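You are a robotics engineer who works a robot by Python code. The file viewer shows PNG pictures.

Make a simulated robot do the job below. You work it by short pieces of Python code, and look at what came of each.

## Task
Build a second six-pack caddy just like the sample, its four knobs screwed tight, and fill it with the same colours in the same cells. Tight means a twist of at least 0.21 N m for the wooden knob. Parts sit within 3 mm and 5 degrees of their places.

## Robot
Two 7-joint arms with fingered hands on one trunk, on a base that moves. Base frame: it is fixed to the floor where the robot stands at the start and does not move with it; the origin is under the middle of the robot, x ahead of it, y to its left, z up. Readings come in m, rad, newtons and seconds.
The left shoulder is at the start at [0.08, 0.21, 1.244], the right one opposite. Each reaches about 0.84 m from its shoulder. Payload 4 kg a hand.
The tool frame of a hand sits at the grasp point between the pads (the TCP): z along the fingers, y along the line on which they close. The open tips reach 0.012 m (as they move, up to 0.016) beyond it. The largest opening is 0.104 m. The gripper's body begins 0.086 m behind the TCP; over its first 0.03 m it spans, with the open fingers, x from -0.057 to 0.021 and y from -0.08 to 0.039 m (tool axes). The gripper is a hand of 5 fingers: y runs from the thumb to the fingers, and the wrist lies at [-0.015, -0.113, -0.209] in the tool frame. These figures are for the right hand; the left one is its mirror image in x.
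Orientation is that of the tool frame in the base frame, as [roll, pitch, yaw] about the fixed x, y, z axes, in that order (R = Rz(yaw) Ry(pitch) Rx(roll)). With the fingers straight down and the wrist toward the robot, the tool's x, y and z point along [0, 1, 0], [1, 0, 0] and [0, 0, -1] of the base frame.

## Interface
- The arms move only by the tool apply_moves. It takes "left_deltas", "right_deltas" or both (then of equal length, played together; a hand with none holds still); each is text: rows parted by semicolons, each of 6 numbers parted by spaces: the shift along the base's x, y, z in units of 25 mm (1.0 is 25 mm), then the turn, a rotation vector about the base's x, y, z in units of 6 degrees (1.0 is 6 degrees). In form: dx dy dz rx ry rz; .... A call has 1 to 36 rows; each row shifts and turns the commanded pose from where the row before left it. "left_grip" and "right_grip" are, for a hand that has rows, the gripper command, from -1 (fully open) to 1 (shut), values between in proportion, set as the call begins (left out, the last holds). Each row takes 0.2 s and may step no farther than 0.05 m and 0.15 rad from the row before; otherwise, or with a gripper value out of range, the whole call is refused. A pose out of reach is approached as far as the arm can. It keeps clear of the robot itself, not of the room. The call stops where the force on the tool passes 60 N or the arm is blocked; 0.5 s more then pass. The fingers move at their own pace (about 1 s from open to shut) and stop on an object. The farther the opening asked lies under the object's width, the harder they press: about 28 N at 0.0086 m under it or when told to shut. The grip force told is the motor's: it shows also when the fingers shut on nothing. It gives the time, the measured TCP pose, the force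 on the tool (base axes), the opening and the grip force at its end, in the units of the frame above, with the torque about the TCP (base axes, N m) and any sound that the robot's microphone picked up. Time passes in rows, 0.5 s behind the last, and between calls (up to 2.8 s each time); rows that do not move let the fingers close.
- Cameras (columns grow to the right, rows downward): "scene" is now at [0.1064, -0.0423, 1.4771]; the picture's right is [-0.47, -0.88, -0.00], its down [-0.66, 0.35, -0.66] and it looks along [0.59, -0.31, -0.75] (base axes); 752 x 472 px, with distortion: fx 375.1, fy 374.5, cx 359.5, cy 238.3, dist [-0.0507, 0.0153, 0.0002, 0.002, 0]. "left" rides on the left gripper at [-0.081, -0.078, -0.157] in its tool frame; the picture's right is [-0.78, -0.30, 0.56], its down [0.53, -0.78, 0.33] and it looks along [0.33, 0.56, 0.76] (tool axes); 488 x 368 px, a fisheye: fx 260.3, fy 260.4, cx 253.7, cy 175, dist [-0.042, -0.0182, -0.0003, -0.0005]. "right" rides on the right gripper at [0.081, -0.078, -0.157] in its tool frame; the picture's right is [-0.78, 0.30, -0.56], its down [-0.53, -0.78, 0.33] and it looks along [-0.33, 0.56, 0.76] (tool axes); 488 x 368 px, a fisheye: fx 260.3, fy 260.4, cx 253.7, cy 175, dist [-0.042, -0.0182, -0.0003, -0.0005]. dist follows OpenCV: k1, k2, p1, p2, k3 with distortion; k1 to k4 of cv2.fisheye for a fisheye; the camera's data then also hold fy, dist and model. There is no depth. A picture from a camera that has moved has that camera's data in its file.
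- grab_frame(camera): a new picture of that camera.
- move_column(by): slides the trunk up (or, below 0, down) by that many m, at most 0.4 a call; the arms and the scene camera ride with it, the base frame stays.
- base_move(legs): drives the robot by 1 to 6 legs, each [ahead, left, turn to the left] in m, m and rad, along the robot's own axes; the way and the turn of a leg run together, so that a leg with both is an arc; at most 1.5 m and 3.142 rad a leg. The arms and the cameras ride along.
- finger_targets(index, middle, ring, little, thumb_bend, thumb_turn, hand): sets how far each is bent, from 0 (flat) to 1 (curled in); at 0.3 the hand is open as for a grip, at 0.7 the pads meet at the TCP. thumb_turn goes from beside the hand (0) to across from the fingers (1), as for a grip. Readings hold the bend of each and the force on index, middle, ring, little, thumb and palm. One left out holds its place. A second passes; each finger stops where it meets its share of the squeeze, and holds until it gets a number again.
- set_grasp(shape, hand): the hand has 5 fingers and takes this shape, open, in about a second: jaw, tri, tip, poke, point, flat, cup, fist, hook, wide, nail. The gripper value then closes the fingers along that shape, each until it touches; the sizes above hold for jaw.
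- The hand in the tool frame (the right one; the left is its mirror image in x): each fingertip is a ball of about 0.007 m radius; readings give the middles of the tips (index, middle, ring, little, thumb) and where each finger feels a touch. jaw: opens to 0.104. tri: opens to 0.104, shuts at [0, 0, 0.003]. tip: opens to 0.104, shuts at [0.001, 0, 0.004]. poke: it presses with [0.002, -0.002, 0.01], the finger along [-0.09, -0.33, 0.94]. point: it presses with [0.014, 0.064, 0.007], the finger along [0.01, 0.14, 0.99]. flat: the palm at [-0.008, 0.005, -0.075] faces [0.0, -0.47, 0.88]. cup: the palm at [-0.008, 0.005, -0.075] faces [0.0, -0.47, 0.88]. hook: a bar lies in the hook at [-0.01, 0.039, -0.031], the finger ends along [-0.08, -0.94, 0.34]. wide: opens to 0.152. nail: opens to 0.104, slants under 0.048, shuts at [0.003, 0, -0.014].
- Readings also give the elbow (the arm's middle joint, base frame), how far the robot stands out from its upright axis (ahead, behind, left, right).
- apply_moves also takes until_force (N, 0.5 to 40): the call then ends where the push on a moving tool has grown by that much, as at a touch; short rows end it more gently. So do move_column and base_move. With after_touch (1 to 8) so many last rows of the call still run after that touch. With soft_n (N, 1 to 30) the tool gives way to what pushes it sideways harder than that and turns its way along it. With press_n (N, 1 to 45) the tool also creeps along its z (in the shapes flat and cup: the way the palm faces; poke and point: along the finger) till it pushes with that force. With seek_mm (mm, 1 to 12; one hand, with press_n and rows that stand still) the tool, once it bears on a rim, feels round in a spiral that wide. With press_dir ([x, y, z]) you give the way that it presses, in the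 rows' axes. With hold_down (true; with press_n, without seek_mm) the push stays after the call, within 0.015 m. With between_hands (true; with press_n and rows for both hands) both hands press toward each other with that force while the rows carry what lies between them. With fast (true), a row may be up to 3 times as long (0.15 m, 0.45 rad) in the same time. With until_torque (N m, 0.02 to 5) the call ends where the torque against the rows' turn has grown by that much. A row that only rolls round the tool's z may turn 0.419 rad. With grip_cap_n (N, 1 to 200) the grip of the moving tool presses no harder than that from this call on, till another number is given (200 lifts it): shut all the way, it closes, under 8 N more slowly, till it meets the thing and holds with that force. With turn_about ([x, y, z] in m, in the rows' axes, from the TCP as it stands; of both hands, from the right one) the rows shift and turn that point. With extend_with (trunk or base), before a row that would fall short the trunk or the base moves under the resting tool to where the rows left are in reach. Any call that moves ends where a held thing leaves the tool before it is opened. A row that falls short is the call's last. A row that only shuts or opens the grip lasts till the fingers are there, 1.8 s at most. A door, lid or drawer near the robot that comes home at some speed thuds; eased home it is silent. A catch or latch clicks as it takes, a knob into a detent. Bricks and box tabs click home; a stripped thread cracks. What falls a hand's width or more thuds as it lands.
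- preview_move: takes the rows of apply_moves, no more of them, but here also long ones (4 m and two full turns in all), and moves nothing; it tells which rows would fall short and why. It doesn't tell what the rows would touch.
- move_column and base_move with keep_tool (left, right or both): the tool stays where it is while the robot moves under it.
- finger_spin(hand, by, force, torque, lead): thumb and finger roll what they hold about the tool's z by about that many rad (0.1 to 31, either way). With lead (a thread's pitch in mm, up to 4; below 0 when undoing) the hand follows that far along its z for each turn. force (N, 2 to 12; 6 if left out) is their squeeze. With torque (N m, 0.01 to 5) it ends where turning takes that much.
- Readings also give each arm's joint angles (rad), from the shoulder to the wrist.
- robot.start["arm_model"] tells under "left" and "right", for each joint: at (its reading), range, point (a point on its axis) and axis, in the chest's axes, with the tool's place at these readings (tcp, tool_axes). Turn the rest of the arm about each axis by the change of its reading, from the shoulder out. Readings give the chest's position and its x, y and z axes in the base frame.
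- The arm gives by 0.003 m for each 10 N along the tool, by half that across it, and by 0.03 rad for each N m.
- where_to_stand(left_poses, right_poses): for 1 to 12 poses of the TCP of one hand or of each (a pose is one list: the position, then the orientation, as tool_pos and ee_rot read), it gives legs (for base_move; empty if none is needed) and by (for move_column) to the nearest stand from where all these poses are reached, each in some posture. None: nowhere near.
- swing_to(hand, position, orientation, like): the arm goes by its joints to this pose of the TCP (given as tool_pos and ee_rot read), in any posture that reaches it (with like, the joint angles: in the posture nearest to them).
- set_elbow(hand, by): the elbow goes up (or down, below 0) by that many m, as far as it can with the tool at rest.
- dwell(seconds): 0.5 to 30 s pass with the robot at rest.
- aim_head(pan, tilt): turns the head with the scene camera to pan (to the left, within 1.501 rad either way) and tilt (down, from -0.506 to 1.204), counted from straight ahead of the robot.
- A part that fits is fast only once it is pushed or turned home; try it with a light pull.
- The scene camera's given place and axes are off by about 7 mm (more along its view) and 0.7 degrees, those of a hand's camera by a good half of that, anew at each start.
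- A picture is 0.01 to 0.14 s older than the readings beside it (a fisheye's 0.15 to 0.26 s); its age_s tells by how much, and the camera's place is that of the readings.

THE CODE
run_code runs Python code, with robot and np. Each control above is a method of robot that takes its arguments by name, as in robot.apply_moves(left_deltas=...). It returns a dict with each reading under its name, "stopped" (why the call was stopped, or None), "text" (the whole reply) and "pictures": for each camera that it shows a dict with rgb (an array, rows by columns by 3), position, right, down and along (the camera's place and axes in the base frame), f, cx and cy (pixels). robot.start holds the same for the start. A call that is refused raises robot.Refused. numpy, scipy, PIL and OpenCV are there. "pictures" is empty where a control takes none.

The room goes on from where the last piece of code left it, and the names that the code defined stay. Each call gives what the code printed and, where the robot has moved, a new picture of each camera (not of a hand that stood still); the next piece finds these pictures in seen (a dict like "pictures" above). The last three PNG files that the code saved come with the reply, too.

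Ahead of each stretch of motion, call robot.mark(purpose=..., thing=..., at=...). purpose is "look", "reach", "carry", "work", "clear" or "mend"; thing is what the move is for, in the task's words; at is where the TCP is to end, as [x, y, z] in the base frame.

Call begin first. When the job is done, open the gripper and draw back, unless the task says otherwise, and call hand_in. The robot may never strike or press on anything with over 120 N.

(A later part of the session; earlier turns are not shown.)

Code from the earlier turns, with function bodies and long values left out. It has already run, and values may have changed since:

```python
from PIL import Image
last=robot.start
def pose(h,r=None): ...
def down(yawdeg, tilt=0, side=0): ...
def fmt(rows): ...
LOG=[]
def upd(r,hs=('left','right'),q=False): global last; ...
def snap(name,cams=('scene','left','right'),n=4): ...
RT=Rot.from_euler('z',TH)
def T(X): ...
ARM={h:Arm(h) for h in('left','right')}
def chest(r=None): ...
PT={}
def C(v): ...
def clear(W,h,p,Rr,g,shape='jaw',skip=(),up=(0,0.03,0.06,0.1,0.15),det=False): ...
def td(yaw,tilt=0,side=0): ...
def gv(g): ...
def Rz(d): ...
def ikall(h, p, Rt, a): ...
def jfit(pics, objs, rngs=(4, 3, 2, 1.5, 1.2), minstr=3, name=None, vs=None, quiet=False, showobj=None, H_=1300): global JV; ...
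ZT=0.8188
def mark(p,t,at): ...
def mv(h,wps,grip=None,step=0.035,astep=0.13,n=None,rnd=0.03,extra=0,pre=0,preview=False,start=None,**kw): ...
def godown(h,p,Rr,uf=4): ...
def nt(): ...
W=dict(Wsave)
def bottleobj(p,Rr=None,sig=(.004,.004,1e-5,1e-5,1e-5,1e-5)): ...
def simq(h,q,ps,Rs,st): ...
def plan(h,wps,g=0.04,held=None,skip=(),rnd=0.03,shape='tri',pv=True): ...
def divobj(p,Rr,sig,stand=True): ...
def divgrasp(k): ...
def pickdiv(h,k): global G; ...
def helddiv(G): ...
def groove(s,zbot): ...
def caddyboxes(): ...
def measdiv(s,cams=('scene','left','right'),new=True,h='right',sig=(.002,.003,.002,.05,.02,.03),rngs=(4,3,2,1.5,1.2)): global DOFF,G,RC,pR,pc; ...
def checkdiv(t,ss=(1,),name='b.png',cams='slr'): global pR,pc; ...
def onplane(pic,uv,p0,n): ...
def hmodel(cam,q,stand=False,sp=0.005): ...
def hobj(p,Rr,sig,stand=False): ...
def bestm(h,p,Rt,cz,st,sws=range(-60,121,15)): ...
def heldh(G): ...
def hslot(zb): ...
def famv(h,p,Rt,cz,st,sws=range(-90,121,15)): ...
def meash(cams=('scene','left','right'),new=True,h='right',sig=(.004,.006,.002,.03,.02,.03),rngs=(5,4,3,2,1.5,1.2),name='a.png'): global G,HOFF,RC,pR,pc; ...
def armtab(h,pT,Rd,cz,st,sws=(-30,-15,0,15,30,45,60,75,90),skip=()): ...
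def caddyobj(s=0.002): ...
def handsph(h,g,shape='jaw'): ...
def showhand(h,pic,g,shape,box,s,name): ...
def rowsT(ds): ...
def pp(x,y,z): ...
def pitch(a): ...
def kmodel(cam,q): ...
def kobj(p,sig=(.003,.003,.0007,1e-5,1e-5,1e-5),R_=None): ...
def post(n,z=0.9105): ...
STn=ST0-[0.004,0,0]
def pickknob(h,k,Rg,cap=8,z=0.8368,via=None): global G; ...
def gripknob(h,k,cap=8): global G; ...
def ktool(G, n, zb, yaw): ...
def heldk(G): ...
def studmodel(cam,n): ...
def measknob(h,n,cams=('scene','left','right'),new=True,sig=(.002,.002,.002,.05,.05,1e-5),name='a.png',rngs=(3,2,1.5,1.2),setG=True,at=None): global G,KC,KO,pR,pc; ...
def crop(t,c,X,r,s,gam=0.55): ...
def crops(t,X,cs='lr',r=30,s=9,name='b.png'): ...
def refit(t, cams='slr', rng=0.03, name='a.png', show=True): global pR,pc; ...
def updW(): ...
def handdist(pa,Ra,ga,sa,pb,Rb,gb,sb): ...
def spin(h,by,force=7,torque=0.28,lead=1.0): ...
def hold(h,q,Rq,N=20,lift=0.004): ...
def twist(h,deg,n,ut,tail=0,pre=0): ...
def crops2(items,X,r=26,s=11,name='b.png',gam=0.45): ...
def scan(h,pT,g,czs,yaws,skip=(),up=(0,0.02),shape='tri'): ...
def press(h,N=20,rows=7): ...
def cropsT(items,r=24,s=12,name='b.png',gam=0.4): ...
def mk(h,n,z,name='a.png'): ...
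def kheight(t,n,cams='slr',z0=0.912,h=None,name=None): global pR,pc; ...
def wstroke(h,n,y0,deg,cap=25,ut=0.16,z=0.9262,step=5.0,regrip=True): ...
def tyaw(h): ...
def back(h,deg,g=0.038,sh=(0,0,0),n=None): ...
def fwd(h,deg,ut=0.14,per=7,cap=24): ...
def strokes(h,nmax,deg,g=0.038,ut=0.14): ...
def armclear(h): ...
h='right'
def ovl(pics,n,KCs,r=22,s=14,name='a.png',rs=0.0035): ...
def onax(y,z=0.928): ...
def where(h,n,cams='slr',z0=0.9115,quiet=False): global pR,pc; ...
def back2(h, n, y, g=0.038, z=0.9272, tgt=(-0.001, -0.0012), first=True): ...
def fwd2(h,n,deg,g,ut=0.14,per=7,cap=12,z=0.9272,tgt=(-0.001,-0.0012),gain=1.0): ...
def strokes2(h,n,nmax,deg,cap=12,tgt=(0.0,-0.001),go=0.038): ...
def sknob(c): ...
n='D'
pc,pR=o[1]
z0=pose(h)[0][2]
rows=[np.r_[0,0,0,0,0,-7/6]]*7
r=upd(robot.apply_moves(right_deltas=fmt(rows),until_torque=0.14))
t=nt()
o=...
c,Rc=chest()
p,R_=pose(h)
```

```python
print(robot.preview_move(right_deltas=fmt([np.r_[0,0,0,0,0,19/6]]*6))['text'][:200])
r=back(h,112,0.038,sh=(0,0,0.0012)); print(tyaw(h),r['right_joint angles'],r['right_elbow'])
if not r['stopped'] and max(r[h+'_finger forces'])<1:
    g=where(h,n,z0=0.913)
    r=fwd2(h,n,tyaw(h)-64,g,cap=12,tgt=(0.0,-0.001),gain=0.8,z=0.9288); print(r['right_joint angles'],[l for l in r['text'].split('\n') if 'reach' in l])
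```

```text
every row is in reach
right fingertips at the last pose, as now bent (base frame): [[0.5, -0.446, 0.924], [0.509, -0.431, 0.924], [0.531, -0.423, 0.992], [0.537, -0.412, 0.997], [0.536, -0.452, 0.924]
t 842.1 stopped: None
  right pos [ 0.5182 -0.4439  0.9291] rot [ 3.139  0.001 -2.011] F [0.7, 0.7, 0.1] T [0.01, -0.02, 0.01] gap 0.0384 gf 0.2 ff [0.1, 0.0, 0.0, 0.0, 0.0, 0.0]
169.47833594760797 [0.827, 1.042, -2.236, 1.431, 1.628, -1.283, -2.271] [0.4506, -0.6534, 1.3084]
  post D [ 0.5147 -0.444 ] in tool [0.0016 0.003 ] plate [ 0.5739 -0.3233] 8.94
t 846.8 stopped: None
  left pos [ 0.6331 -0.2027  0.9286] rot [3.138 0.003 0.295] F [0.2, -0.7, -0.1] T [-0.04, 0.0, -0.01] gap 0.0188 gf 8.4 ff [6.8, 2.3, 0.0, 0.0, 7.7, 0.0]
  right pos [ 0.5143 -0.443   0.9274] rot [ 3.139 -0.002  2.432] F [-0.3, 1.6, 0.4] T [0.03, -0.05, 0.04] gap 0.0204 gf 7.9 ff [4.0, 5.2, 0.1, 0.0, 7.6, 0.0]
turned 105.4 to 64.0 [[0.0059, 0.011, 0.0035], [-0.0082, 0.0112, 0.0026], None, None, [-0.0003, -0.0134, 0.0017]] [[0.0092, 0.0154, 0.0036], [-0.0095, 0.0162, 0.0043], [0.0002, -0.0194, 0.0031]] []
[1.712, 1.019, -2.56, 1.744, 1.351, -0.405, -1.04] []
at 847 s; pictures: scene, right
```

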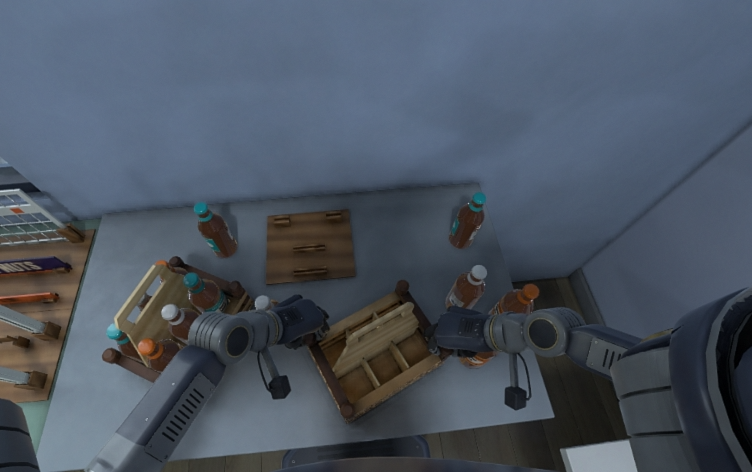

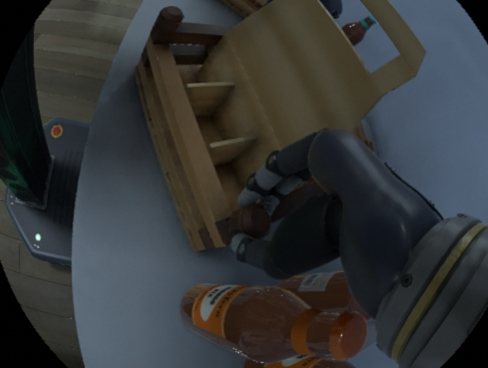

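```python
def strokes3(h,n,nmax,y1,y0,cap=12,tgt=(0.0,-0.001),go=0.038,z=0.9285):
    for i in range(nmax):
        r=back(h,y1-tyaw(h),go)
        if r['stopped'] or max(r[h+'_finger forces'])>1 or 'out of reach' in r['text']: print('unusual on the way back'); return False
        g=where(h,n,z0=0.912)
        r=fwd2(h,n,tyaw(h)-y0,g,cap=cap,tgt=tgt,gain=0.7,z=z)
        if r is None: return False
        print(r[h+'_joint angles'])
        if r['stopped'] or abs(r[h+'_torque'][2])>0.1: return True
        if 'out of reach' in r['text']: print('short'); return False
        if not 0.014<r[h+'_finger_gap']<0.025 or np.linalg.norm(r[h+'_ft_force'])>5.5 or min(r[h+'_finger forces'][:2])<1: print('unusual'); return False
    return None
print(strokes3(h,n,5,169,64))
t=nt(); snap(t); a=kheight(t,'D',h='right',name='b.png',z0=0.912); updW()
```

```text
t 849.5 stopped: None
  right pos [ 0.5155 -0.4441  0.9277] rot [ 3.134  0.001 -2.018] F [-0.1, -0.3, -0.2] T [0.01, 0.01, -0.03] gap 0.0384 gf 0.1 ff [0.0, 0.1, 0.0, 0.0, 0.1, 0.0]
  post D [ 0.5142 -0.4442] in tool [0.0007 0.0009] plate [ 0.5733 -0.3234] 9.01
t 854.1 stopped: None
  left pos [ 0.6334 -0.2041  0.9269] rot [3.137 0.003 0.295] F [-1.4, -1.5, -0.7] T [-0.07, -0.02, -0.02] gap 0.0169 gf 12.4 ff [9.1, 3.6, 0.0, 0.1, 10.1, 0.0]
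  right pos [ 0.5135 -0.4415  0.9276] rot [ 3.132 -0.001  2.425] F [0.8, 3.2, -0.4] T [0.03, -0.02, 0.03] gap 0.0183 gf 12.6 ff [6.3, 6.5, 0.1, 0.0, 9.1, 0.1]
turned 105.4 to 63.6 [[0.0057, 0.0075, 0.0042], [-0.0076, 0.0104, 0.0044], None, None, [-0.0011, -0.0149, 0.0021]] [[0.0083, 0.0123, 0.0042], [-0.0089, 0.0141, 0.0034], [0.0003, -0.0199, 0.0026]] []
[1.745, 1.007, -2.559, 1.747, 1.351, -0.422, -1.061]
t 856.8 stopped: None
  right pos [ 0.5126 -0.4429  0.9276] rot [ 3.134  0.008 -2.011] F [0.5, 0.4, -0.3] T [-0.03, 0.0, -0.01] gap 0.0385 gf 0.1 ff [0.0, 0.0, 0.1, 0.0, 0.0, 0.0]
  post D [ 0.5132 -0.4443] in tool [ 0.0012 -0.0013] plate [ 0.5727 -0.3238] 8.77
t 861.4 stopped: None
  left pos [ 0.6336 -0.2041  0.9268] rot [3.138 0.003 0.295] F [-2.1, -1.2, -0.7] T [-0.01, 0.03, -0.01] gap 0.0169 gf 11.9 ff [8.7, 3.8, 0.0, 0.0, 10.3, 0.1]
  right pos [ 0.5117 -0.4448  0.9275] rot [3.135 0.003 2.428] F [1.0, 1.1, -0.5] T [0.04, -0.01, 0.02] gap 0.0169 gf 11.4 ff [8.3, 4.4, 0.0, 0.0, 10.5, 0.1]
turned 105.7 to 63.8 [[0.0073, 0.0104, 0.005], [-0.0064, 0.0094, 0.0034], None, None, [0.0022, -0.0144, 0.0036]] [[0.0078, 0.0148, 0.0048], [-0.0084, 0.014, 0.0043], [0.0011, -0.0194, 0.0035]] []
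[1.726, 1.021, -2.564, 1.749, 1.351, -0.403, -1.049]
t 864.1 stopped: None
  right pos [ 0.5144 -0.4442  0.9275] rot [ 3.138  0.006 -2.018] F [0.7, 0.5, -0.6] T [-0.01, 0.02, -0.01] gap 0.0381 gf 0.1 ff [0.0, 0.1, 0.0, 0.0, 0.0, 0.0]
  post D [ 0.5121 -0.4437] in tool [0.0006 0.0022] plate [ 0.5722 -0.3234] 8.5
t 869.1 stopped: None
  left pos [ 0.6335 -0.2037  0.9267] rot [3.138 0.003 0.295] F [-0.8, -1.2, 0.1] T [-0.02, 0.02, -0.03] gap 0.0177 gf 8.2 ff [7.7, 2.6, 0.0, 0.1, 8.3, 0.0]
  right pos [ 0.5103 -0.4434  0.928 ] rot [3.136 0.002 2.426] F [0.2, 1.5, -1.0] T [-0.01, -0.01, 0.07] gap 0.019 gf 12.1 ff [7.0, 6.2, 0.0, 0.0, 10.5, 0.0]
turned 105.4 to 63.7 [[0.0054, 0.0112, 0.0042], [-0.0067, 0.0124, 0.0045], None, None, [0.0003, -0.013, 0.0016]] [[0.009, 0.016, 0.0039], [-0.0099, 0.0146, 0.0037], [-0.0001, -0.019, 0.0034]] []
[1.765, 1.004, -2.56, 1.751, 1.34, -0.433, -1.07]
t 872.4 stopped: None
  right pos [ 0.513  -0.4427  0.9283] rot [ 3.133  0.006 -2.014] F [0.7, -0.3, -0.5] T [0.01, 0.01, 0.03] gap 0.0368 gf 0.1 ff [0.1, 0.0, 0.1, 0.1, 0.0, 0.0]
  post D [ 0.5111 -0.4426] in tool [0.0008 0.0016] plate [ 0.5722 -0.3227] 8.06
t 877.1 stopped: None
  left pos [ 0.6322 -0.203   0.928 ] rot [3.137 0.003 0.295] F [-1.6, -2.2, 0.6] T [-0.04, -0.01, -0.02] gap 0.0175 gf 12.0 ff [8.2, 2.4, 0.1, 0.0, 9.2, 0.0]
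  right pos [ 0.5095 -0.4405  0.9284] rot [3.134 0.003 2.432] F [1.7, 1.9, 0.8] T [0.03, -0.06, 0.0] gap 0.0173 gf 10.5 ff [4.6, 7.4, 0.1, 0.0, 9.2, 0.0]
turned 105.3 to 64.0 [[0.0066, 0.0088, 0.0036], [-0.0082, 0.0089, 0.0053], None, None, [-0.0015, -0.0168, 0.0009]] [[0.0085, 0.0136, 0.0038], [-0.0098, 0.0139, 0.0051], [0.0001, -0.0215, 0.0031]] []
[1.791, 0.993, -2.56, 1.759, 1.323, -0.454, -1.077]
t 879.9 stopped: None
  right pos [ 0.5095 -0.4429  0.9291] rot [ 3.134  0.001 -2.022] F [0.0, -0.1, -0.2] T [-0.03, -0.02, -0.02] gap 0.0386 gf 0.0 ff [0.0, 0.0, 0.0, 0.0, 0.1, 0.0]
  post D [ 0.5089 -0.443 ] in tool [0.0004 0.0003] plate [ 0.5706 -0.3235] 7.75
t 884.3 stopped: None
  left pos [ 0.6324 -0.2029  0.928 ] rot [3.138 0.003 0.295] F [-0.2, 0.5, 0.1] T [-0.02, 0.0, -0.01] gap 0.0173 gf 8.6 ff [7.0, 1.9, 0.0, 0.1, 8.3, 0.0]
  right pos [ 0.5096 -0.443   0.9288] rot [3.135 0.002 2.43 ] F [0.3, 0.3, -0.4] T [0.02, 0.0, 0.01] gap 0.0179 gf 12.2 ff [7.9, 4.0, 0.1, 0.1, 11.9, 0.1]
turned 104.9 to 63.9 [[0.0078, 0.0117, 0.0039], [-0.0075, 0.011, 0.0019], None, None, [0.0007, -0.0145, 0.0028]] [[0.0104, 0.0152, 0.0038], [-0.0093, 0.0146, 0.0037], [-0.0001, -0.0192, 0.0027]] []
[1.784, 0.998, -2.559, 1.758, 1.325, -0.45, -1.075]
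None
 obj 0 dx [ 0.1 -0.  -0.3 -0.   0.   0. ] sd [0.3 0.3 0.7 0.  0.  0. ] [('s', 25, 0.38), ('l', 2, 0.86), ('r', 41, 0.33)]
knob D bottom 0.9117 plate [ 0.5697 -0.3235  0.8306] 7.57 in tool [ 0.0015 -0.0012  0.0171]
at 884 s; pictures: scene, right, b.png
```

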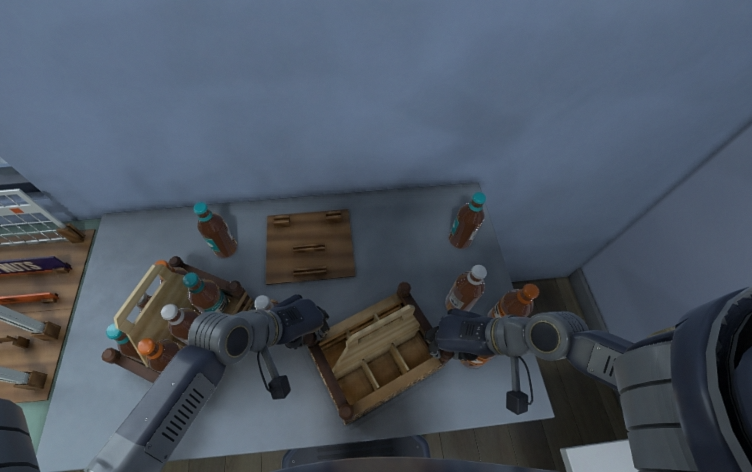

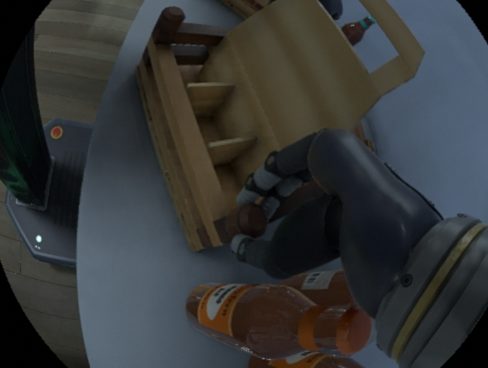

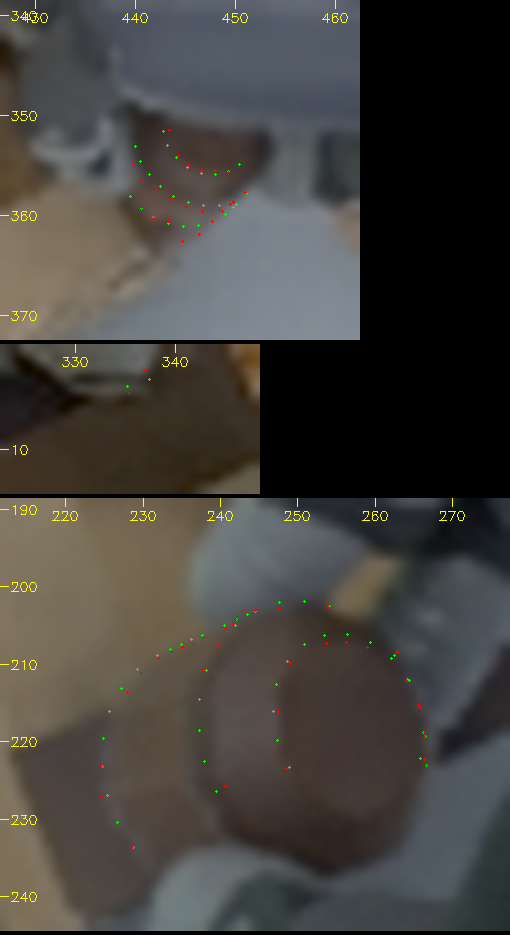

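```python
print(strokes3(h,n,7,169,66,cap=14,tgt=(0.0005,0.0),z=0.928))
```

```text
t 887.6 stopped: None
  right pos [ 0.5095 -0.4433  0.9273] rot [ 3.134  0.007 -2.021] F [0.2, 0.4, -0.5] T [0.03, -0.01, 0.02] gap 0.0382 gf 0.0 ff [0.0, 0.0, 0.0, 0.0, 0.0, 0.0]
  post D [ 0.5074 -0.4428] in tool [0.0006 0.002 ] plate [ 0.5694 -0.3235] 7.57
t 892.6 stopped: None
  left pos [ 0.6325 -0.2028  0.928 ] rot [3.138 0.003 0.295] F [-0.2, -0.2, -0.5] T [-0.03, 0.0, -0.01] gap 0.0173 gf 8.7 ff [7.1, 1.9, 0.0, 0.1, 8.2, 0.0]
  right pos [ 0.5068 -0.4416  0.9277] rot [3.134 0.003 2.469] F [0.6, 0.4, -0.6] T [-0.01, 0.01, 0.02] gap 0.0202 gf 13.6 ff [6.9, 6.7, 0.1, 0.0, 12.3, 0.0]
turned 102.7 to 66.2 [[0.0072, 0.0135, 0.0038], [-0.0062, 0.0131, 0.0025], None, None, [0.0002, -0.0131, 0.0025]] [[0.009, 0.0175, 0.0035], [-0.008, 0.0167, 0.0037], [0.0007, -0.0173, 0.0032]] []
[1.749, 1.016, -2.56, 1.747, 1.393, -0.445, -1.138]
t 895.5 stopped: None
  right pos [ 0.5084 -0.4425  0.9283] rot [ 3.137  0.003 -2.016] F [0.2, -0.1, 0.0] T [-0.03, -0.03, -0.02] gap 0.0375 gf 0.0 ff [0.0, 0.0, 0.0, 0.1, 0.1, 0.1]
  post D [ 0.5078 -0.4424] in tool [0.0002 0.0005] plate [ 0.5698 -0.3231] 7.57
t 900.1 stopped: None
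  left pos [ 0.6326 -0.203   0.928 ] rot [3.138 0.003 0.295] F [-0.1, 0.1, 1.0] T [0.0, 0.01, -0.02] gap 0.0174 gf 8.1 ff [7.0, 1.9, 0.0, 0.0, 8.3, 0.1]
  right pos [ 0.5082 -0.4415  0.9278] rot [3.134 0.001 2.464] F [0.3, 0.6, -0.4] T [0.01, -0.04, 0.02] gap 0.0207 gf 13.7 ff [6.3, 7.3, 0.1, 0.0, 11.8, 0.0]
turned 103.3 to 65.9 [[0.0061, 0.0124, 0.0018], [-0.0087, 0.0132, 0.0027], None, None, [-0.0002, -0.0135, 0.0017]] [[0.0088, 0.0156, 0.0041], [-0.0079, 0.0164, 0.0037], [0.0, -0.0175, 0.0033]] []
[1.747, 1.016, -2.562, 1.751, 1.381, -0.44, -1.119]
t 902.9 stopped: None
  right pos [ 0.5065 -0.4433  0.9286] rot [ 3.134  0.006 -2.015] F [-0.5, 0.1, 0.1] T [-0.01, 0.04, 0.01] gap 0.0377 gf 0.0 ff [0.0, 0.0, 0.0, 0.0, 0.0, 0.0]
  post D [ 0.5079 -0.4428] in tool [-0.001  -0.0012] plate [ 0.5695 -0.3232] 7.79
t 907.3 stopped: None
  left pos [ 0.6322 -0.203   0.927 ] rot [3.141 0.005 0.295] F [-1.5, -1.2, 0.5] T [-0.05, -0.04, -0.02] gap 0.0179 gf 8.8 ff [7.4, 1.7, 0.0, 0.0, 7.2, 0.1]
  right pos [ 0.5088 -0.4403  0.9279] rot [3.136 0.002 2.459] F [0.9, 0.8, -0.2] T [-0.01, -0.01, 0.05] gap 0.0181 gf 14.4 ff [5.9, 8.6, 0.0, 0.1, 11.9, 0.1]
turned 103.7 to 65.6 [[0.0061, 0.0098, 0.0015], [-0.0081, 0.0105, 0.0036], None, None, [-0.0012, -0.0146, 0.0021]] [[0.0091, 0.0132, 0.0041], [-0.01, 0.0152, 0.0046], [-0.0003, -0.0205, 0.0028]] []
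[1.738, 1.019, -2.562, 1.756, 1.365, -0.431, -1.093]
t 910.1 stopped: None
  right pos [ 0.5087 -0.4421  0.929 ] rot [ 3.136  0.003 -2.019] F [-0.5, 0.1, -0.2] T [0.0, 0.01, 0.02] gap 0.0383 gf 0.1 ff [0.1, 0.1, 0.0, 0.1, 0.1, 0.0]
  post D [ 0.5077 -0.4431] in tool [0.0014 0.0004] plate [ 0.5694 -0.3237] 7.69
t 914.7 stopped: None
  left pos [ 0.6321 -0.2026  0.9271] rot [3.14  0.003 0.294] F [0.0, 0.5, 0.2] T [0.02, 0.01, 0.01] gap 0.0163 gf 8.2 ff [6.3, 1.8, 0.1, 0.0, 7.7, 0.1]
  right pos [ 0.5087 -0.4412  0.9285] rot [3.138 0.002 2.469] F [-1.2, -1.1, 0.2] T [0.01, 0.04, 0.0] gap 0.0187 gf 10.7 ff [7.0, 3.6, 0.1, 0.0, 10.5, 0.0]
turned 102.9 to 66.2 [[0.0067, 0.011, 0.0028], [-0.0073, 0.0108, 0.0006], None, None, [0.0011, -0.015, 0.0025]] [[0.0089, 0.0155, 0.0042], [-0.0092, 0.0146, 0.0036], [0.0006, -0.0189, 0.0025]] []
[1.733, 1.018, -2.564, 1.749, 1.367, -0.431, -1.101]
t 917.4 stopped: None
  right pos [ 0.5088 -0.4412  0.9288] rot [ 3.142  0.003 -2.02 ] F [0.2, 0.0, 0.6] T [0.01, 0.0, 0.01] gap 0.0368 gf 0.1 ff [0.0, 0.0, 0.0, 0.1, 0.0, 0.0]
  post D [ 0.5071 -0.4423] in tool [0.0018 0.001 ] plate [ 0.5693 -0.3231] 7.5
t 922.4 stopped: None
  left pos [ 0.6324 -0.2026  0.927 ] rot [3.142 0.002 0.293] F [0.8, 0.5, 1.5] T [0.0, 0.01, -0.02] gap 0.0166 gf 8.4 ff [6.3, 2.3, 0.0, 0.1, 8.4, 0.1]
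  right pos [ 0.5086 -0.4411  0.9282] rot [3.138 0.004 2.471] F [-1.0, 0.1, 0.0] T [0.06, 0.03, 0.12] gap 0.0167 gf 14.0 ff [8.6, 5.5, 0.1, 0.1, 14.8, 0.1]
turned 102.7 to 66.3 [[0.0077, 0.0102, 0.0043], [-0.0058, 0.0115, 0.0023], None, None, [-0.0005, -0.0143, 0.0019]] [[0.0088, 0.0151, 0.0047], [-0.0088, 0.0144, 0.0036], [-0.0018, -0.019, 0.0026]] []
[1.731, 1.019, -2.567, 1.749, 1.372, -0.422, -1.107]
True
at 922 s; pictures: scene
```

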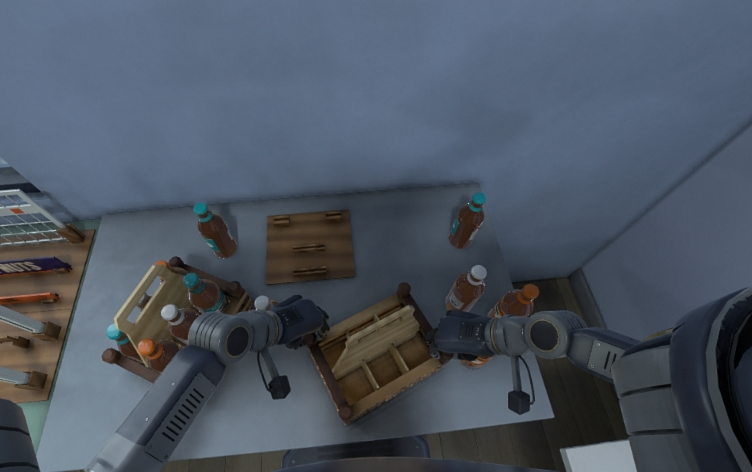

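```python
r=back(h,169-tyaw(h),0.038,sh=(0,0,-0.001))
if not r['stopped'] and max(r[h+'_finger forces'])<1:
    g=where(h,n,z0=0.911)
    r=fwd2(h,n,48,g,cap=24,tgt=(0.0,-0.0005),gain=0.7,z=0.927,per=3,ut=0.3)
```

```text
t 926.1 stopped: None
  right pos [ 0.5086 -0.4411  0.928 ] rot [ 3.134  0.008 -2.024] F [0.0, 0.3, 0.2] T [0.02, -0.02, 0.0] gap 0.0357 gf 0.1 ff [0.0, 0.0, 0.0, 0.0, 0.0, 0.1]
  post D [ 0.5076 -0.443 ] in tool [ 0.0023 -0.0001] plate [ 0.5695 -0.3237] 7.64
t 932.9 stopped: stopped in row 21 (right hand): the torque grew by the amount asked; the commanded pose is now the measured one
  left pos [ 0.6344 -0.2028  0.9262] rot [3.137 0.003 0.293] F [0.7, 0.4, 1.0] T [-0.06, 0.01, -0.02] gap 0.017 gf 10.9 ff [7.9, 2.9, 0.1, 0.0, 10.6, 0.0]
  right pos [ 0.5085 -0.4418  0.9261] rot [ 3.137  0.001 -2.848] F [-0.8, -2.7, 0.1] T [0.0, 0.0, 0.23] gap 0.0147 gf 24.1 ff [21.9, 13.7, 0.1, 0.1, 25.7, 0.1]
turned 47.2 to 121.5 [[0.0046, 0.0123, 0.0039], [-0.0063, 0.0128, 0.0038], None, None, [-0.0007, -0.0128, 0.002]] [[0.0078, 0.0133, 0.0043], [-0.0086, 0.0158, 0.0041], [-0.0009, -0.0182, 0.0028]] []
at 933 s; pictures: scene, right
```

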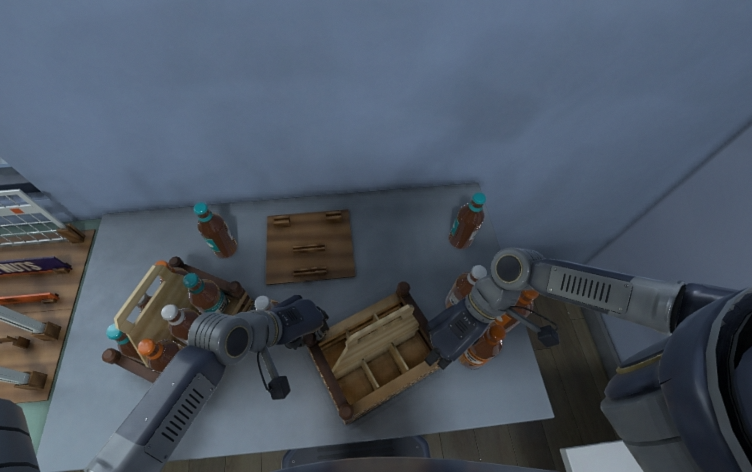

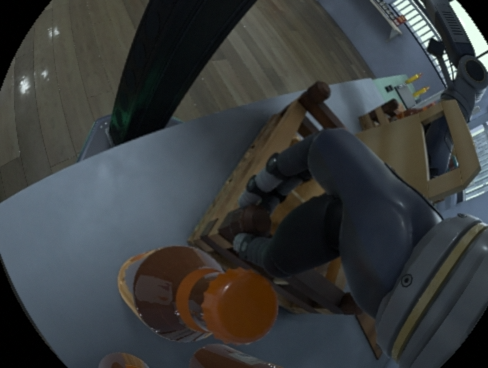

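```python
r=twist(h,8,4,0.25,tail=3); print(tyaw(h))
```

```text
t 934.3 stopped: None
  left pos [ 0.6346 -0.2026  0.9261] rot [3.137 0.003 0.293] F [0.7, 0.1, 0.6] T [0.01, 0.02, -0.01] gap 0.0171 gf 8.6 ff [7.1, 1.9, 0.0, 0.0, 8.5, 0.0]
  right pos [ 0.5084 -0.4418  0.9267] rot [ 3.14   0.005 -2.987] F [1.0, -0.7, 0.3] T [0.08, 0.03, 0.2] gap 0.0136 gf 24.3 ff [14.3, 10.0, 0.0, 0.1, 24.2, 0.1]
turned 8.0 [[0.0087, 0.0098, 0.0042], [-0.0056, 0.0127, 0.0041], None, None, [-0.0004, -0.0134, 0.0017]] [[0.0115, 0.0129, 0.004], [-0.0087, 0.0161, 0.0045], [-0.0009, -0.0182, 0.0028]] []
113.55796285455239
at 934 s; pictures: scene, right
```

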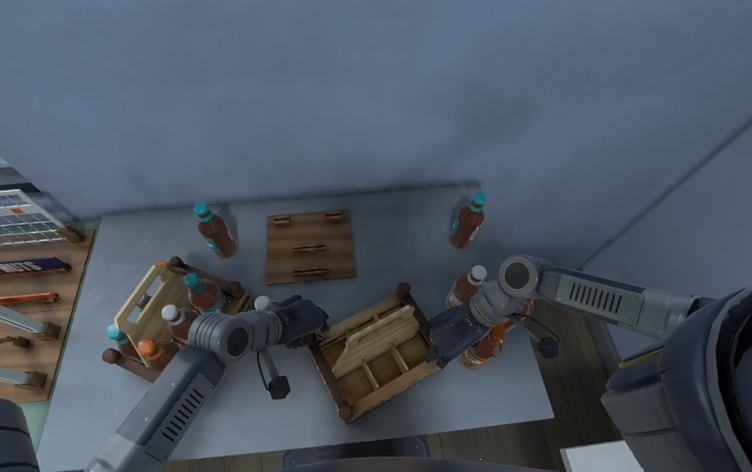

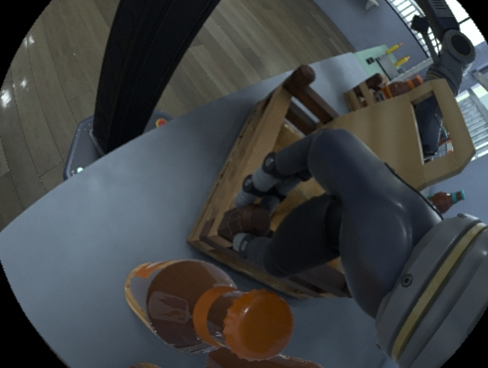

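```python
r=twist(h,20,9,0.2,tail=2); print(tyaw(h))
```

```text
t 938.2 stopped: None
  left pos [ 0.6327 -0.2026  0.9255] rot [3.139 0.003 0.293] F [1.3, -2.3, 0.3] T [-0.08, -0.03, -0.03] gap 0.018 gf 8.2 ff [9.3, 3.2, 0.0, 0.0, 10.7, 0.1]
  right pos [ 0.5078 -0.441   0.9265] rot [ 3.133 -0.003  2.952] F [0.7, 1.8, -0.3] T [0.1, 0.0, 0.26] gap 0.0137 gf 23.9 ff [16.0, 9.7, 0.0, 0.0, 25.1, 0.0]
turned 19.7 [[0.0075, 0.0121, 0.005], [-0.0085, 0.0102, 0.0026], None, None, [0.0002, -0.0127, 0.0027]] [[0.0086, 0.0153, 0.0047], [-0.0108, 0.014, 0.0038], [-0.0016, -0.0173, 0.0031]] []
93.83566412012722
at 938 s; pictures: scene, right
```

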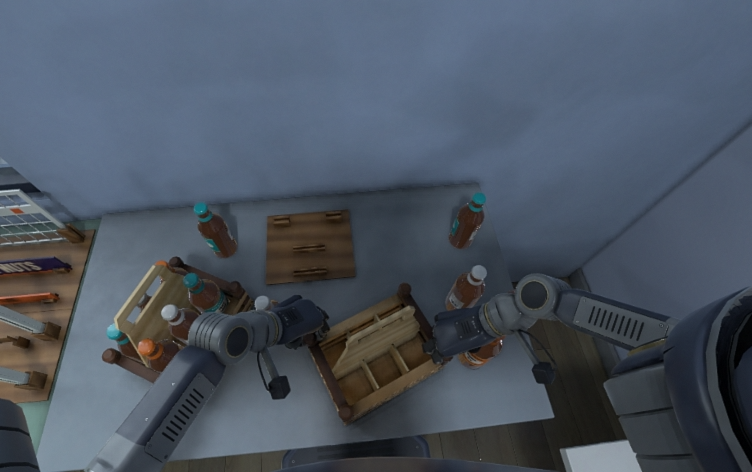

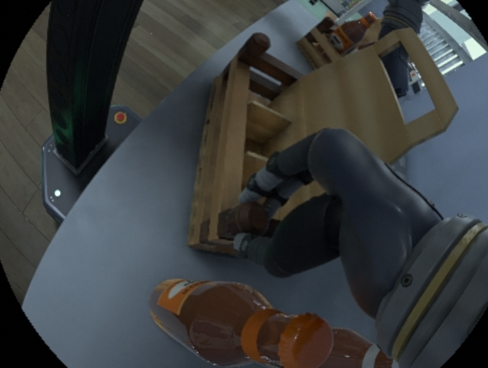

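```python
pics=[r_['pictures']['right']['rgb'] for r_ in LOG[-4:] if r_.get('pictures') and 'right' in r_['pictures']]
print(len(pics))
t=nt(); snap(t,('right',),4); ta_=t
r=twist(h,12,6,0.2,tail=2); print(tyaw(h))
t=nt(); snap(t,('right',),4)
cropsT([ta_+'r',t+'r'],r=30,s=9)
if pics:
    ims=[]
    for a in pics:
        a=a[190:250,215:275].astype(float); lo,hi=np.percentile(a,1),np.percentile(a,80); a=np.clip((a-lo)/(hi-lo),0,1)**0.8*255
        ims.append(np.array(Image.fromarray(a.astype(np.uint8)).resize((360,360),Image.LANCZOS)))
    Image.fromarray(np.hstack(ims)).save('a.png')
```

```text
0
t 941.0 stopped: stopped in row 8 (right hand): the held thing left the tool; the commanded pose is now the measured one
  left pos [ 0.6318 -0.2045  0.9252] rot [3.139 0.006 0.287] F [0.1, -0.5, 1.1] T [0.0, 0.03, -0.08] gap 0.0177 gf 12.0 ff [9.8, 3.2, 0.0, 0.0, 11.8, 0.0]
  right pos [ 0.5086 -0.442   0.9266] rot [3.137 0.008 2.729] F [1.3, 1.3, -0.8] T [-0.04, -0.02, 0.0] gap 0.0 gf 9.0 ff [1.2, 0.0, 0.0, 0.0, 0.1, 0.0]
turned 12.8 [[0.0149, 0.0053, 0.0019], None, None, None, None] [[0.0089, 0.006, 0.0034], [-0.0091, 0.0044, 0.004], [0.0003, -0.006, 0.003]] []
81.06228740088656
at 941 s; pictures: scene, right, b.png
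```

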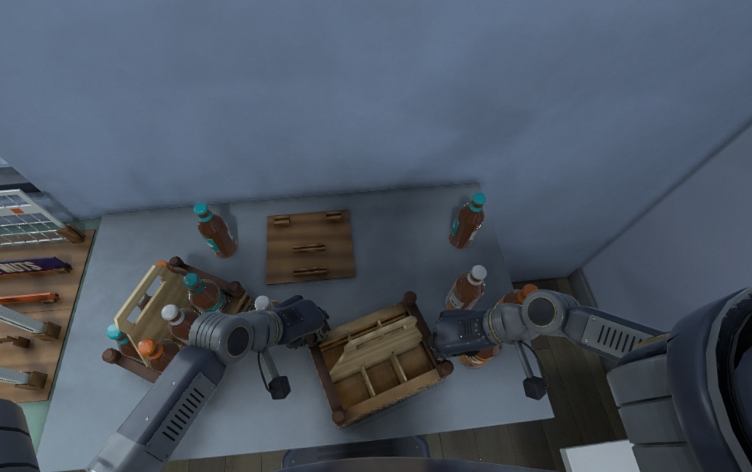

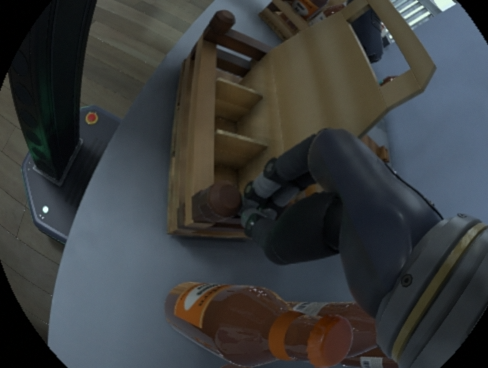

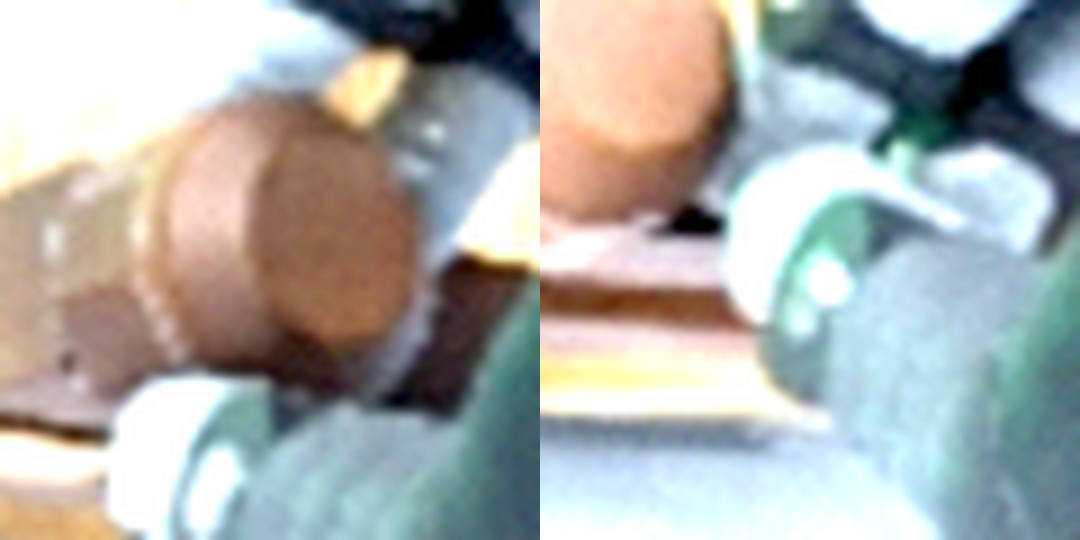

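```python
t=nt(); snap(t); pc0=pc.copy()
Bp=post('B'); 
best=None
pc_s,pR_s=pc.copy(),pR
a0=-6.0
pc=Bp+Rz(a0).apply(pc_s-Bp); pR=Rz(a0)*pR_s
refit(t,rng=0.012)
for nn in 'ABCD': print(nn,T(post(nn)).round(4))
for nn in 'ABC': W['k'+nn]=sknob(T(post(nn)))
a=kheight(t,'D',h='right',name='b.png',z0=0.911); updW()
o=jfit([C(t+c) for c in 'slr'],[bottleobj(np.r_[PT['bO2'][:2],ZT+0.001]),caddyobj(0.0015)],quiet=True,rngs=(3,2,1.5,1.2),minstr=2); print(T(o[0][0]),T(np.r_[PT['bO2'][:2],0]))
```

```text
coarse -0.0 -0.0 0.6000000000000001
 obj 0 dx [ 0.1 -0.5  0.   0.  -0.  -0.3] sd [0.6 0.6 0.  0.  0.  0.1] [('s', 976, 0.28), ('l', 866, 0.31), ('r', 573, 0.41)]
plate [ 0.5575 -0.317   0.8306] [ 0.6197 -0.1652  0.8306] 1.9
A [ 0.5143 -0.0817  0.9105]
B [ 0.6622 -0.0376  0.9105]
C [ 0.7251 -0.2486  0.9105]
D [ 0.5772 -0.2927  0.9105]
 obj 0 dx [ 0.1  0.2  0.8 -0.   0.  -0. ] sd [0.2 0.2 0.6 0.  0.  0. ] [('s', 66, 0.18), ('r', 67, 0.42)]
knob D bottom 0.9118 plate [ 0.5575 -0.317   0.8306] 1.89 in tool [0.0277 0.0016 0.0146]
[ 0.6132 -0.3775  0.8198] [ 0.6152 -0.3777  0.    ]
at 941 s; pictures: a.png, b.png
```

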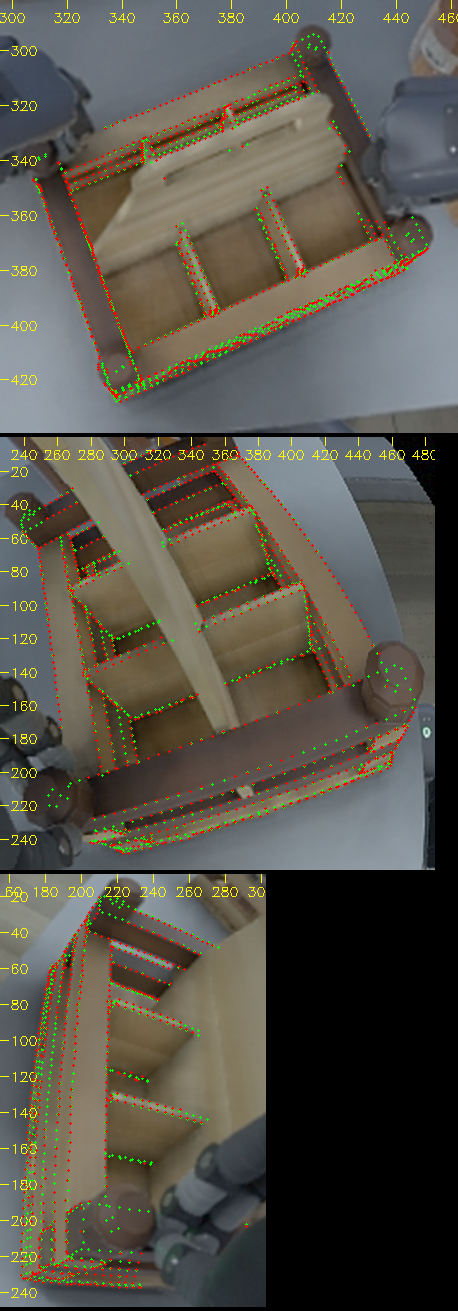

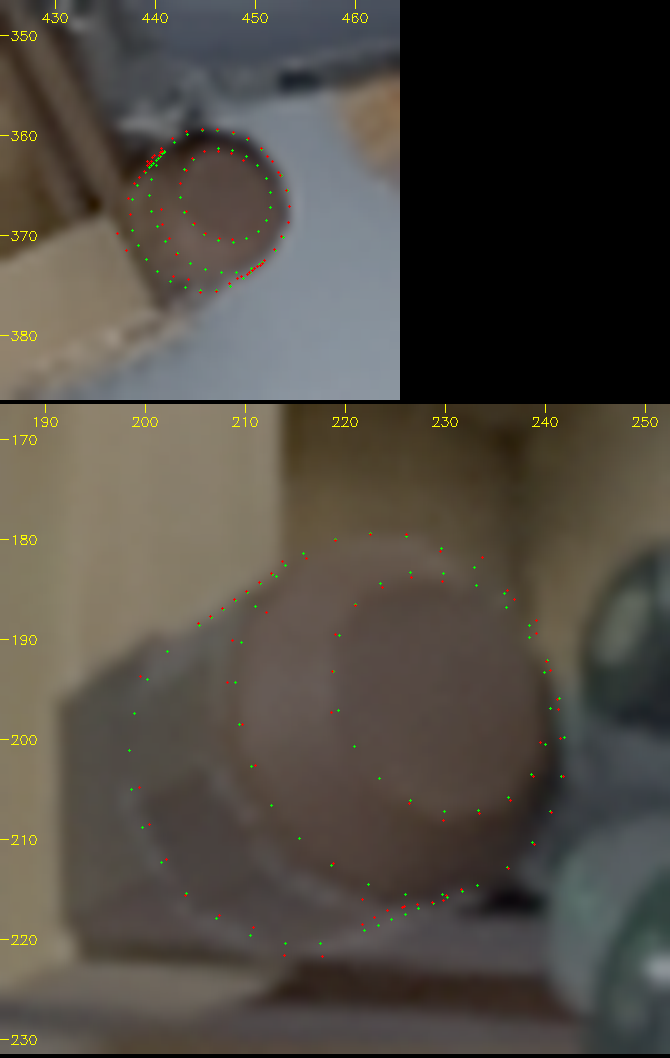

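```python
W.pop('tD',None); W['kD']=sknob(T(post('D')))
p,R_=pose(h); print(clear(W,h,T(p),RT.inv()*R_,0.0,'tri',det=True,up=(0,0.03)))
D=T(post('D',0.9268))
for y in (135,150,165,180,190): print(y,clear(W,h,D,down(y),0.038,'tri',skip=('kD','cp8'),det=True,up=(0,0.03))[:2])
def onD(y,z): return post('D',z)-np.r_[td(y).apply([0.0,-0.0005,0])[:2],0],td(y)
w=[(p+[0,0,0.028]-R_.apply([0.002,0,0]),R_),onD(110,0.958),onD(178,0.958)]
ok=plan(h,w,g=0.02,shape='tri',rnd=0.008,skip=('cp8',))
```

```text
[(1, 'kD'), (4, 'cp8'), (11, 'bO2'), (15, 'chandle')]
135 [(25, 'cp7'), (26, 'chandle')]
150 [(25, 'chandle'), (25, 'cp7')]
165 [(19, 'chandle'), (25, 'cp7')]
180 [(14, 'chandle'), (27, 'cp7')]
190 [(7, 'chandle'), (28, 'cp7')]
hand clear [(6, 'kD', 0), (11, 'bO2', 0), (11, 'chandle', 2), (28, 'cp7', 0)] of 47
arm clear [(67, 'chandle'), (86, 'bO2'), (108, 'bO1')] end q [ 0.82  1.11 -2.3   1.63  1.58 -1.28 -2.21] elbow [ 0.61 -0.52  1.33]
16 every row is in reach
at 941 s; pictures: scene
```

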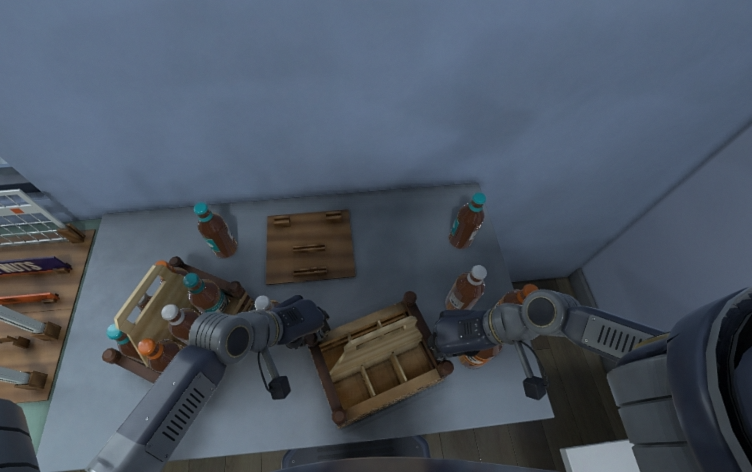

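```python
mark('mend','knob on the near right post',post('D',0.9268))
r=mv(h,[(p+[0,0,0.026]-R_.apply([0.001,0,0]),R_)],step=0.02)
w=[onD(110,0.957),onD(160,0.955),onD(175,0.950)]
ok=plan(h,w,g=0.04,shape='tri',rnd=0.004,skip=('cp8',))
if ok:
    r=mv(h,w,grip=gv(0.04),rnd=0.004,astep=0.145)
    g=where(h,n,z0=0.911); p,R_=pose(h)
    sh=R_.apply([g[0]+0.0003,g[1]+0.0005,0])*0.8; sh[2]=0
    print(sh)
    if np.linalg.norm(sh)<0.005:
        ok=godown(h,np.r_[(p+sh)[:2],0.9262],R_,uf=3)
        g=where(h,n,z0=0.911)
```

```text
t 941.9 stopped: None
  right pos [ 0.5096 -0.4421  0.9531] rot [3.137 0.008 2.729] F [-0.2, 0.1, -0.1] T [0.01, 0.03, 0.0] gap 0.0 gf 24.1 ff [0.0, 0.0, 0.0, 0.0, 0.0, 0.0]
hand clear [(5, 'kD', 42), (9, 'chandle', 0), (18, 'bO2', 0), (49, 'cp7', 42)] of 43
arm clear [(65, 'chandle'), (112, 'bO2'), (121, 'bW1')] end q [ 0.84  1.09 -2.31  1.6   1.59 -1.26 -2.2 ] elbow [ 0.6  -0.52  1.33]
15 every row is in reach
t 944.9 stopped: None
  right pos [ 0.4835 -0.4298  0.9509] rot [ 3.14   0.001 -1.916] F [-0.1, 0.9, -0.8] T [-0.01, 0.01, 0.01] gap 0.0394 gf 0.0 ff [0.0, 0.1, 0.1, 0.1, 0.1, 0.1]
  post D [ 0.4844 -0.4302] in tool [ 0.0001 -0.001 ] plate [ 0.5573 -0.3172] 2.21
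[ 0.0003 -0.0004  0.    ]
t 946.4 stopped: None
  right pos [ 0.4845 -0.4291  0.925 ] rot [ 3.14   0.002 -1.917] F [0.0, 0.4, 0.0] T [0.02, 0.02, -0.03] gap 0.0394 gf 0.1 ff [0.1, 0.0, 0.1, 0.1, 0.0, 0.0]
  post D [ 0.4842 -0.4301] in tool [ 0.001  -0.0001] plate [ 0.5575 -0.3173] 2.01
at 946 s; pictures: scene, right
```

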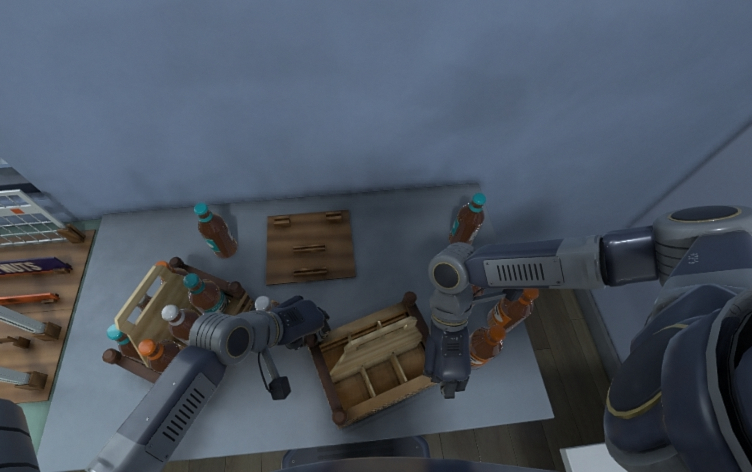

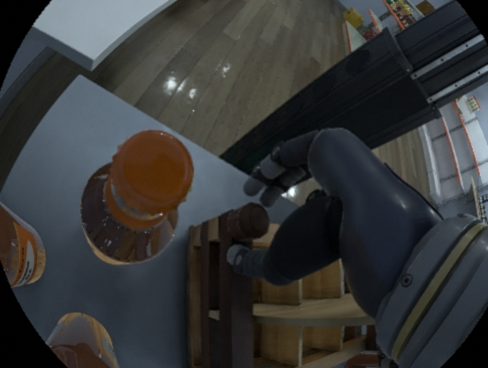

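```python
mark('work','knob on the near right post',pose(h)[0])
y0=tyaw(h)
r=upd(robot.apply_moves(right_deltas=fmt([np.zeros(6)]*2+[np.r_[0,0,0,0,0,-2.5/6]]*9+[np.zeros(6)]*1),right_grip=1.0,grip_cap_n=24,until_torque=0.38))
print(y0-tyaw(h),r.get('right_touch'),np.round(r[h+'_fingertips'],4)[[0,1,4]].tolist(),[(k,r[k]) for k in r if 'sound' in k or 'heard' in k])
```

```text
t 950.5 stopped: None
  left pos [ 0.6338 -0.2032  0.927 ] rot [3.139 0.006 0.284] F [1.4, 0.8, -0.2] T [0.04, 0.01, -0.12] gap 0.0183 gf 11.7 ff [9.6, 2.6, 0.0, 0.0, 12.6, 0.0]
  right pos [ 0.485  -0.4294  0.9248] rot [ 3.136  0.001 -2.3  ] F [0.4, 0.4, 0.5] T [0.03, 0.07, 0.24] gap 0.0159 gf 24.3 ff [16.9, 13.5, 0.1, 0.0, 21.1, 0.0]
21.944145619466553 [[0.0067, 0.011, 0.0042], [-0.0059, 0.0145, 0.0043], None, None, [-0.0028, -0.0127, 0.0017]] [[0.0098, 0.0137, 0.0035], [-0.0085, 0.0176, 0.0041], [-0.0022, -0.0172, 0.0028]] []
at 951 s; pictures: scene, right
```

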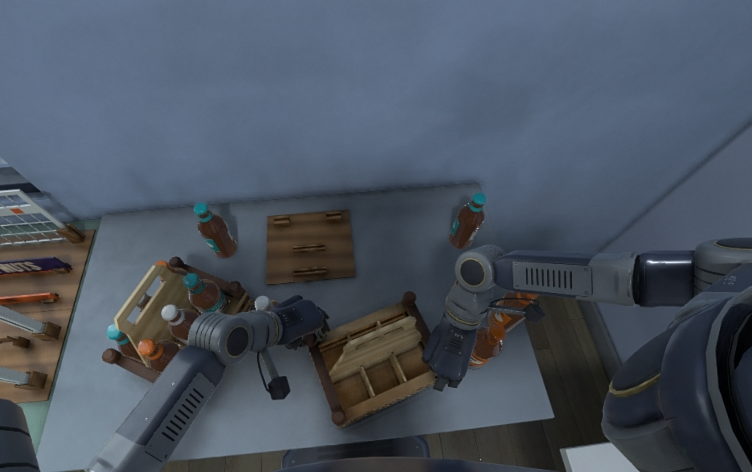

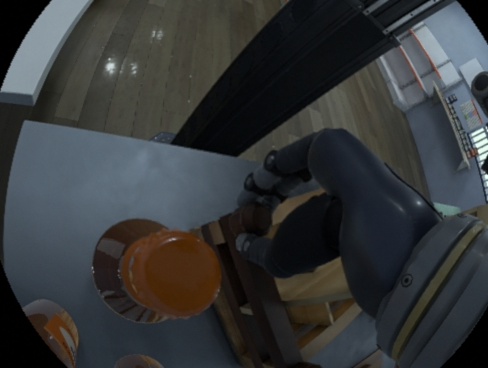

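```python
r=twist(h,12,5,0.2,tail=1); print(tyaw(h))
```

```text
t 952.8 stopped: stopped in row 6 (right hand): the torque grew by the amount asked; the commanded pose is now the measured one
  left pos [ 0.6342 -0.2028  0.927 ] rot [3.139 0.006 0.282] F [-0.8, -0.1, 0.7] T [0.03, -0.01, -0.09] gap 0.0173 gf 12.5 ff [10.9, 2.8, 0.1, 0.0, 12.0, 0.1]
  right pos [ 0.4841 -0.4299  0.9246] rot [ 3.136 -0.005 -2.5  ] F [-1.1, -0.1, -0.5] T [-0.02, 0.03, 0.0] gap 0.0107 gf 24.4 ff [0.0, 0.3, 0.0, 0.1, 0.1, 0.1]
turned 11.5 None [[0.0074, 0.0068, 0.0014], [-0.0095, 0.0007, -0.0035], [0.0137, 0.002, -0.0039]] []
141.45894903003116
at 953 s; pictures: scene, right
```

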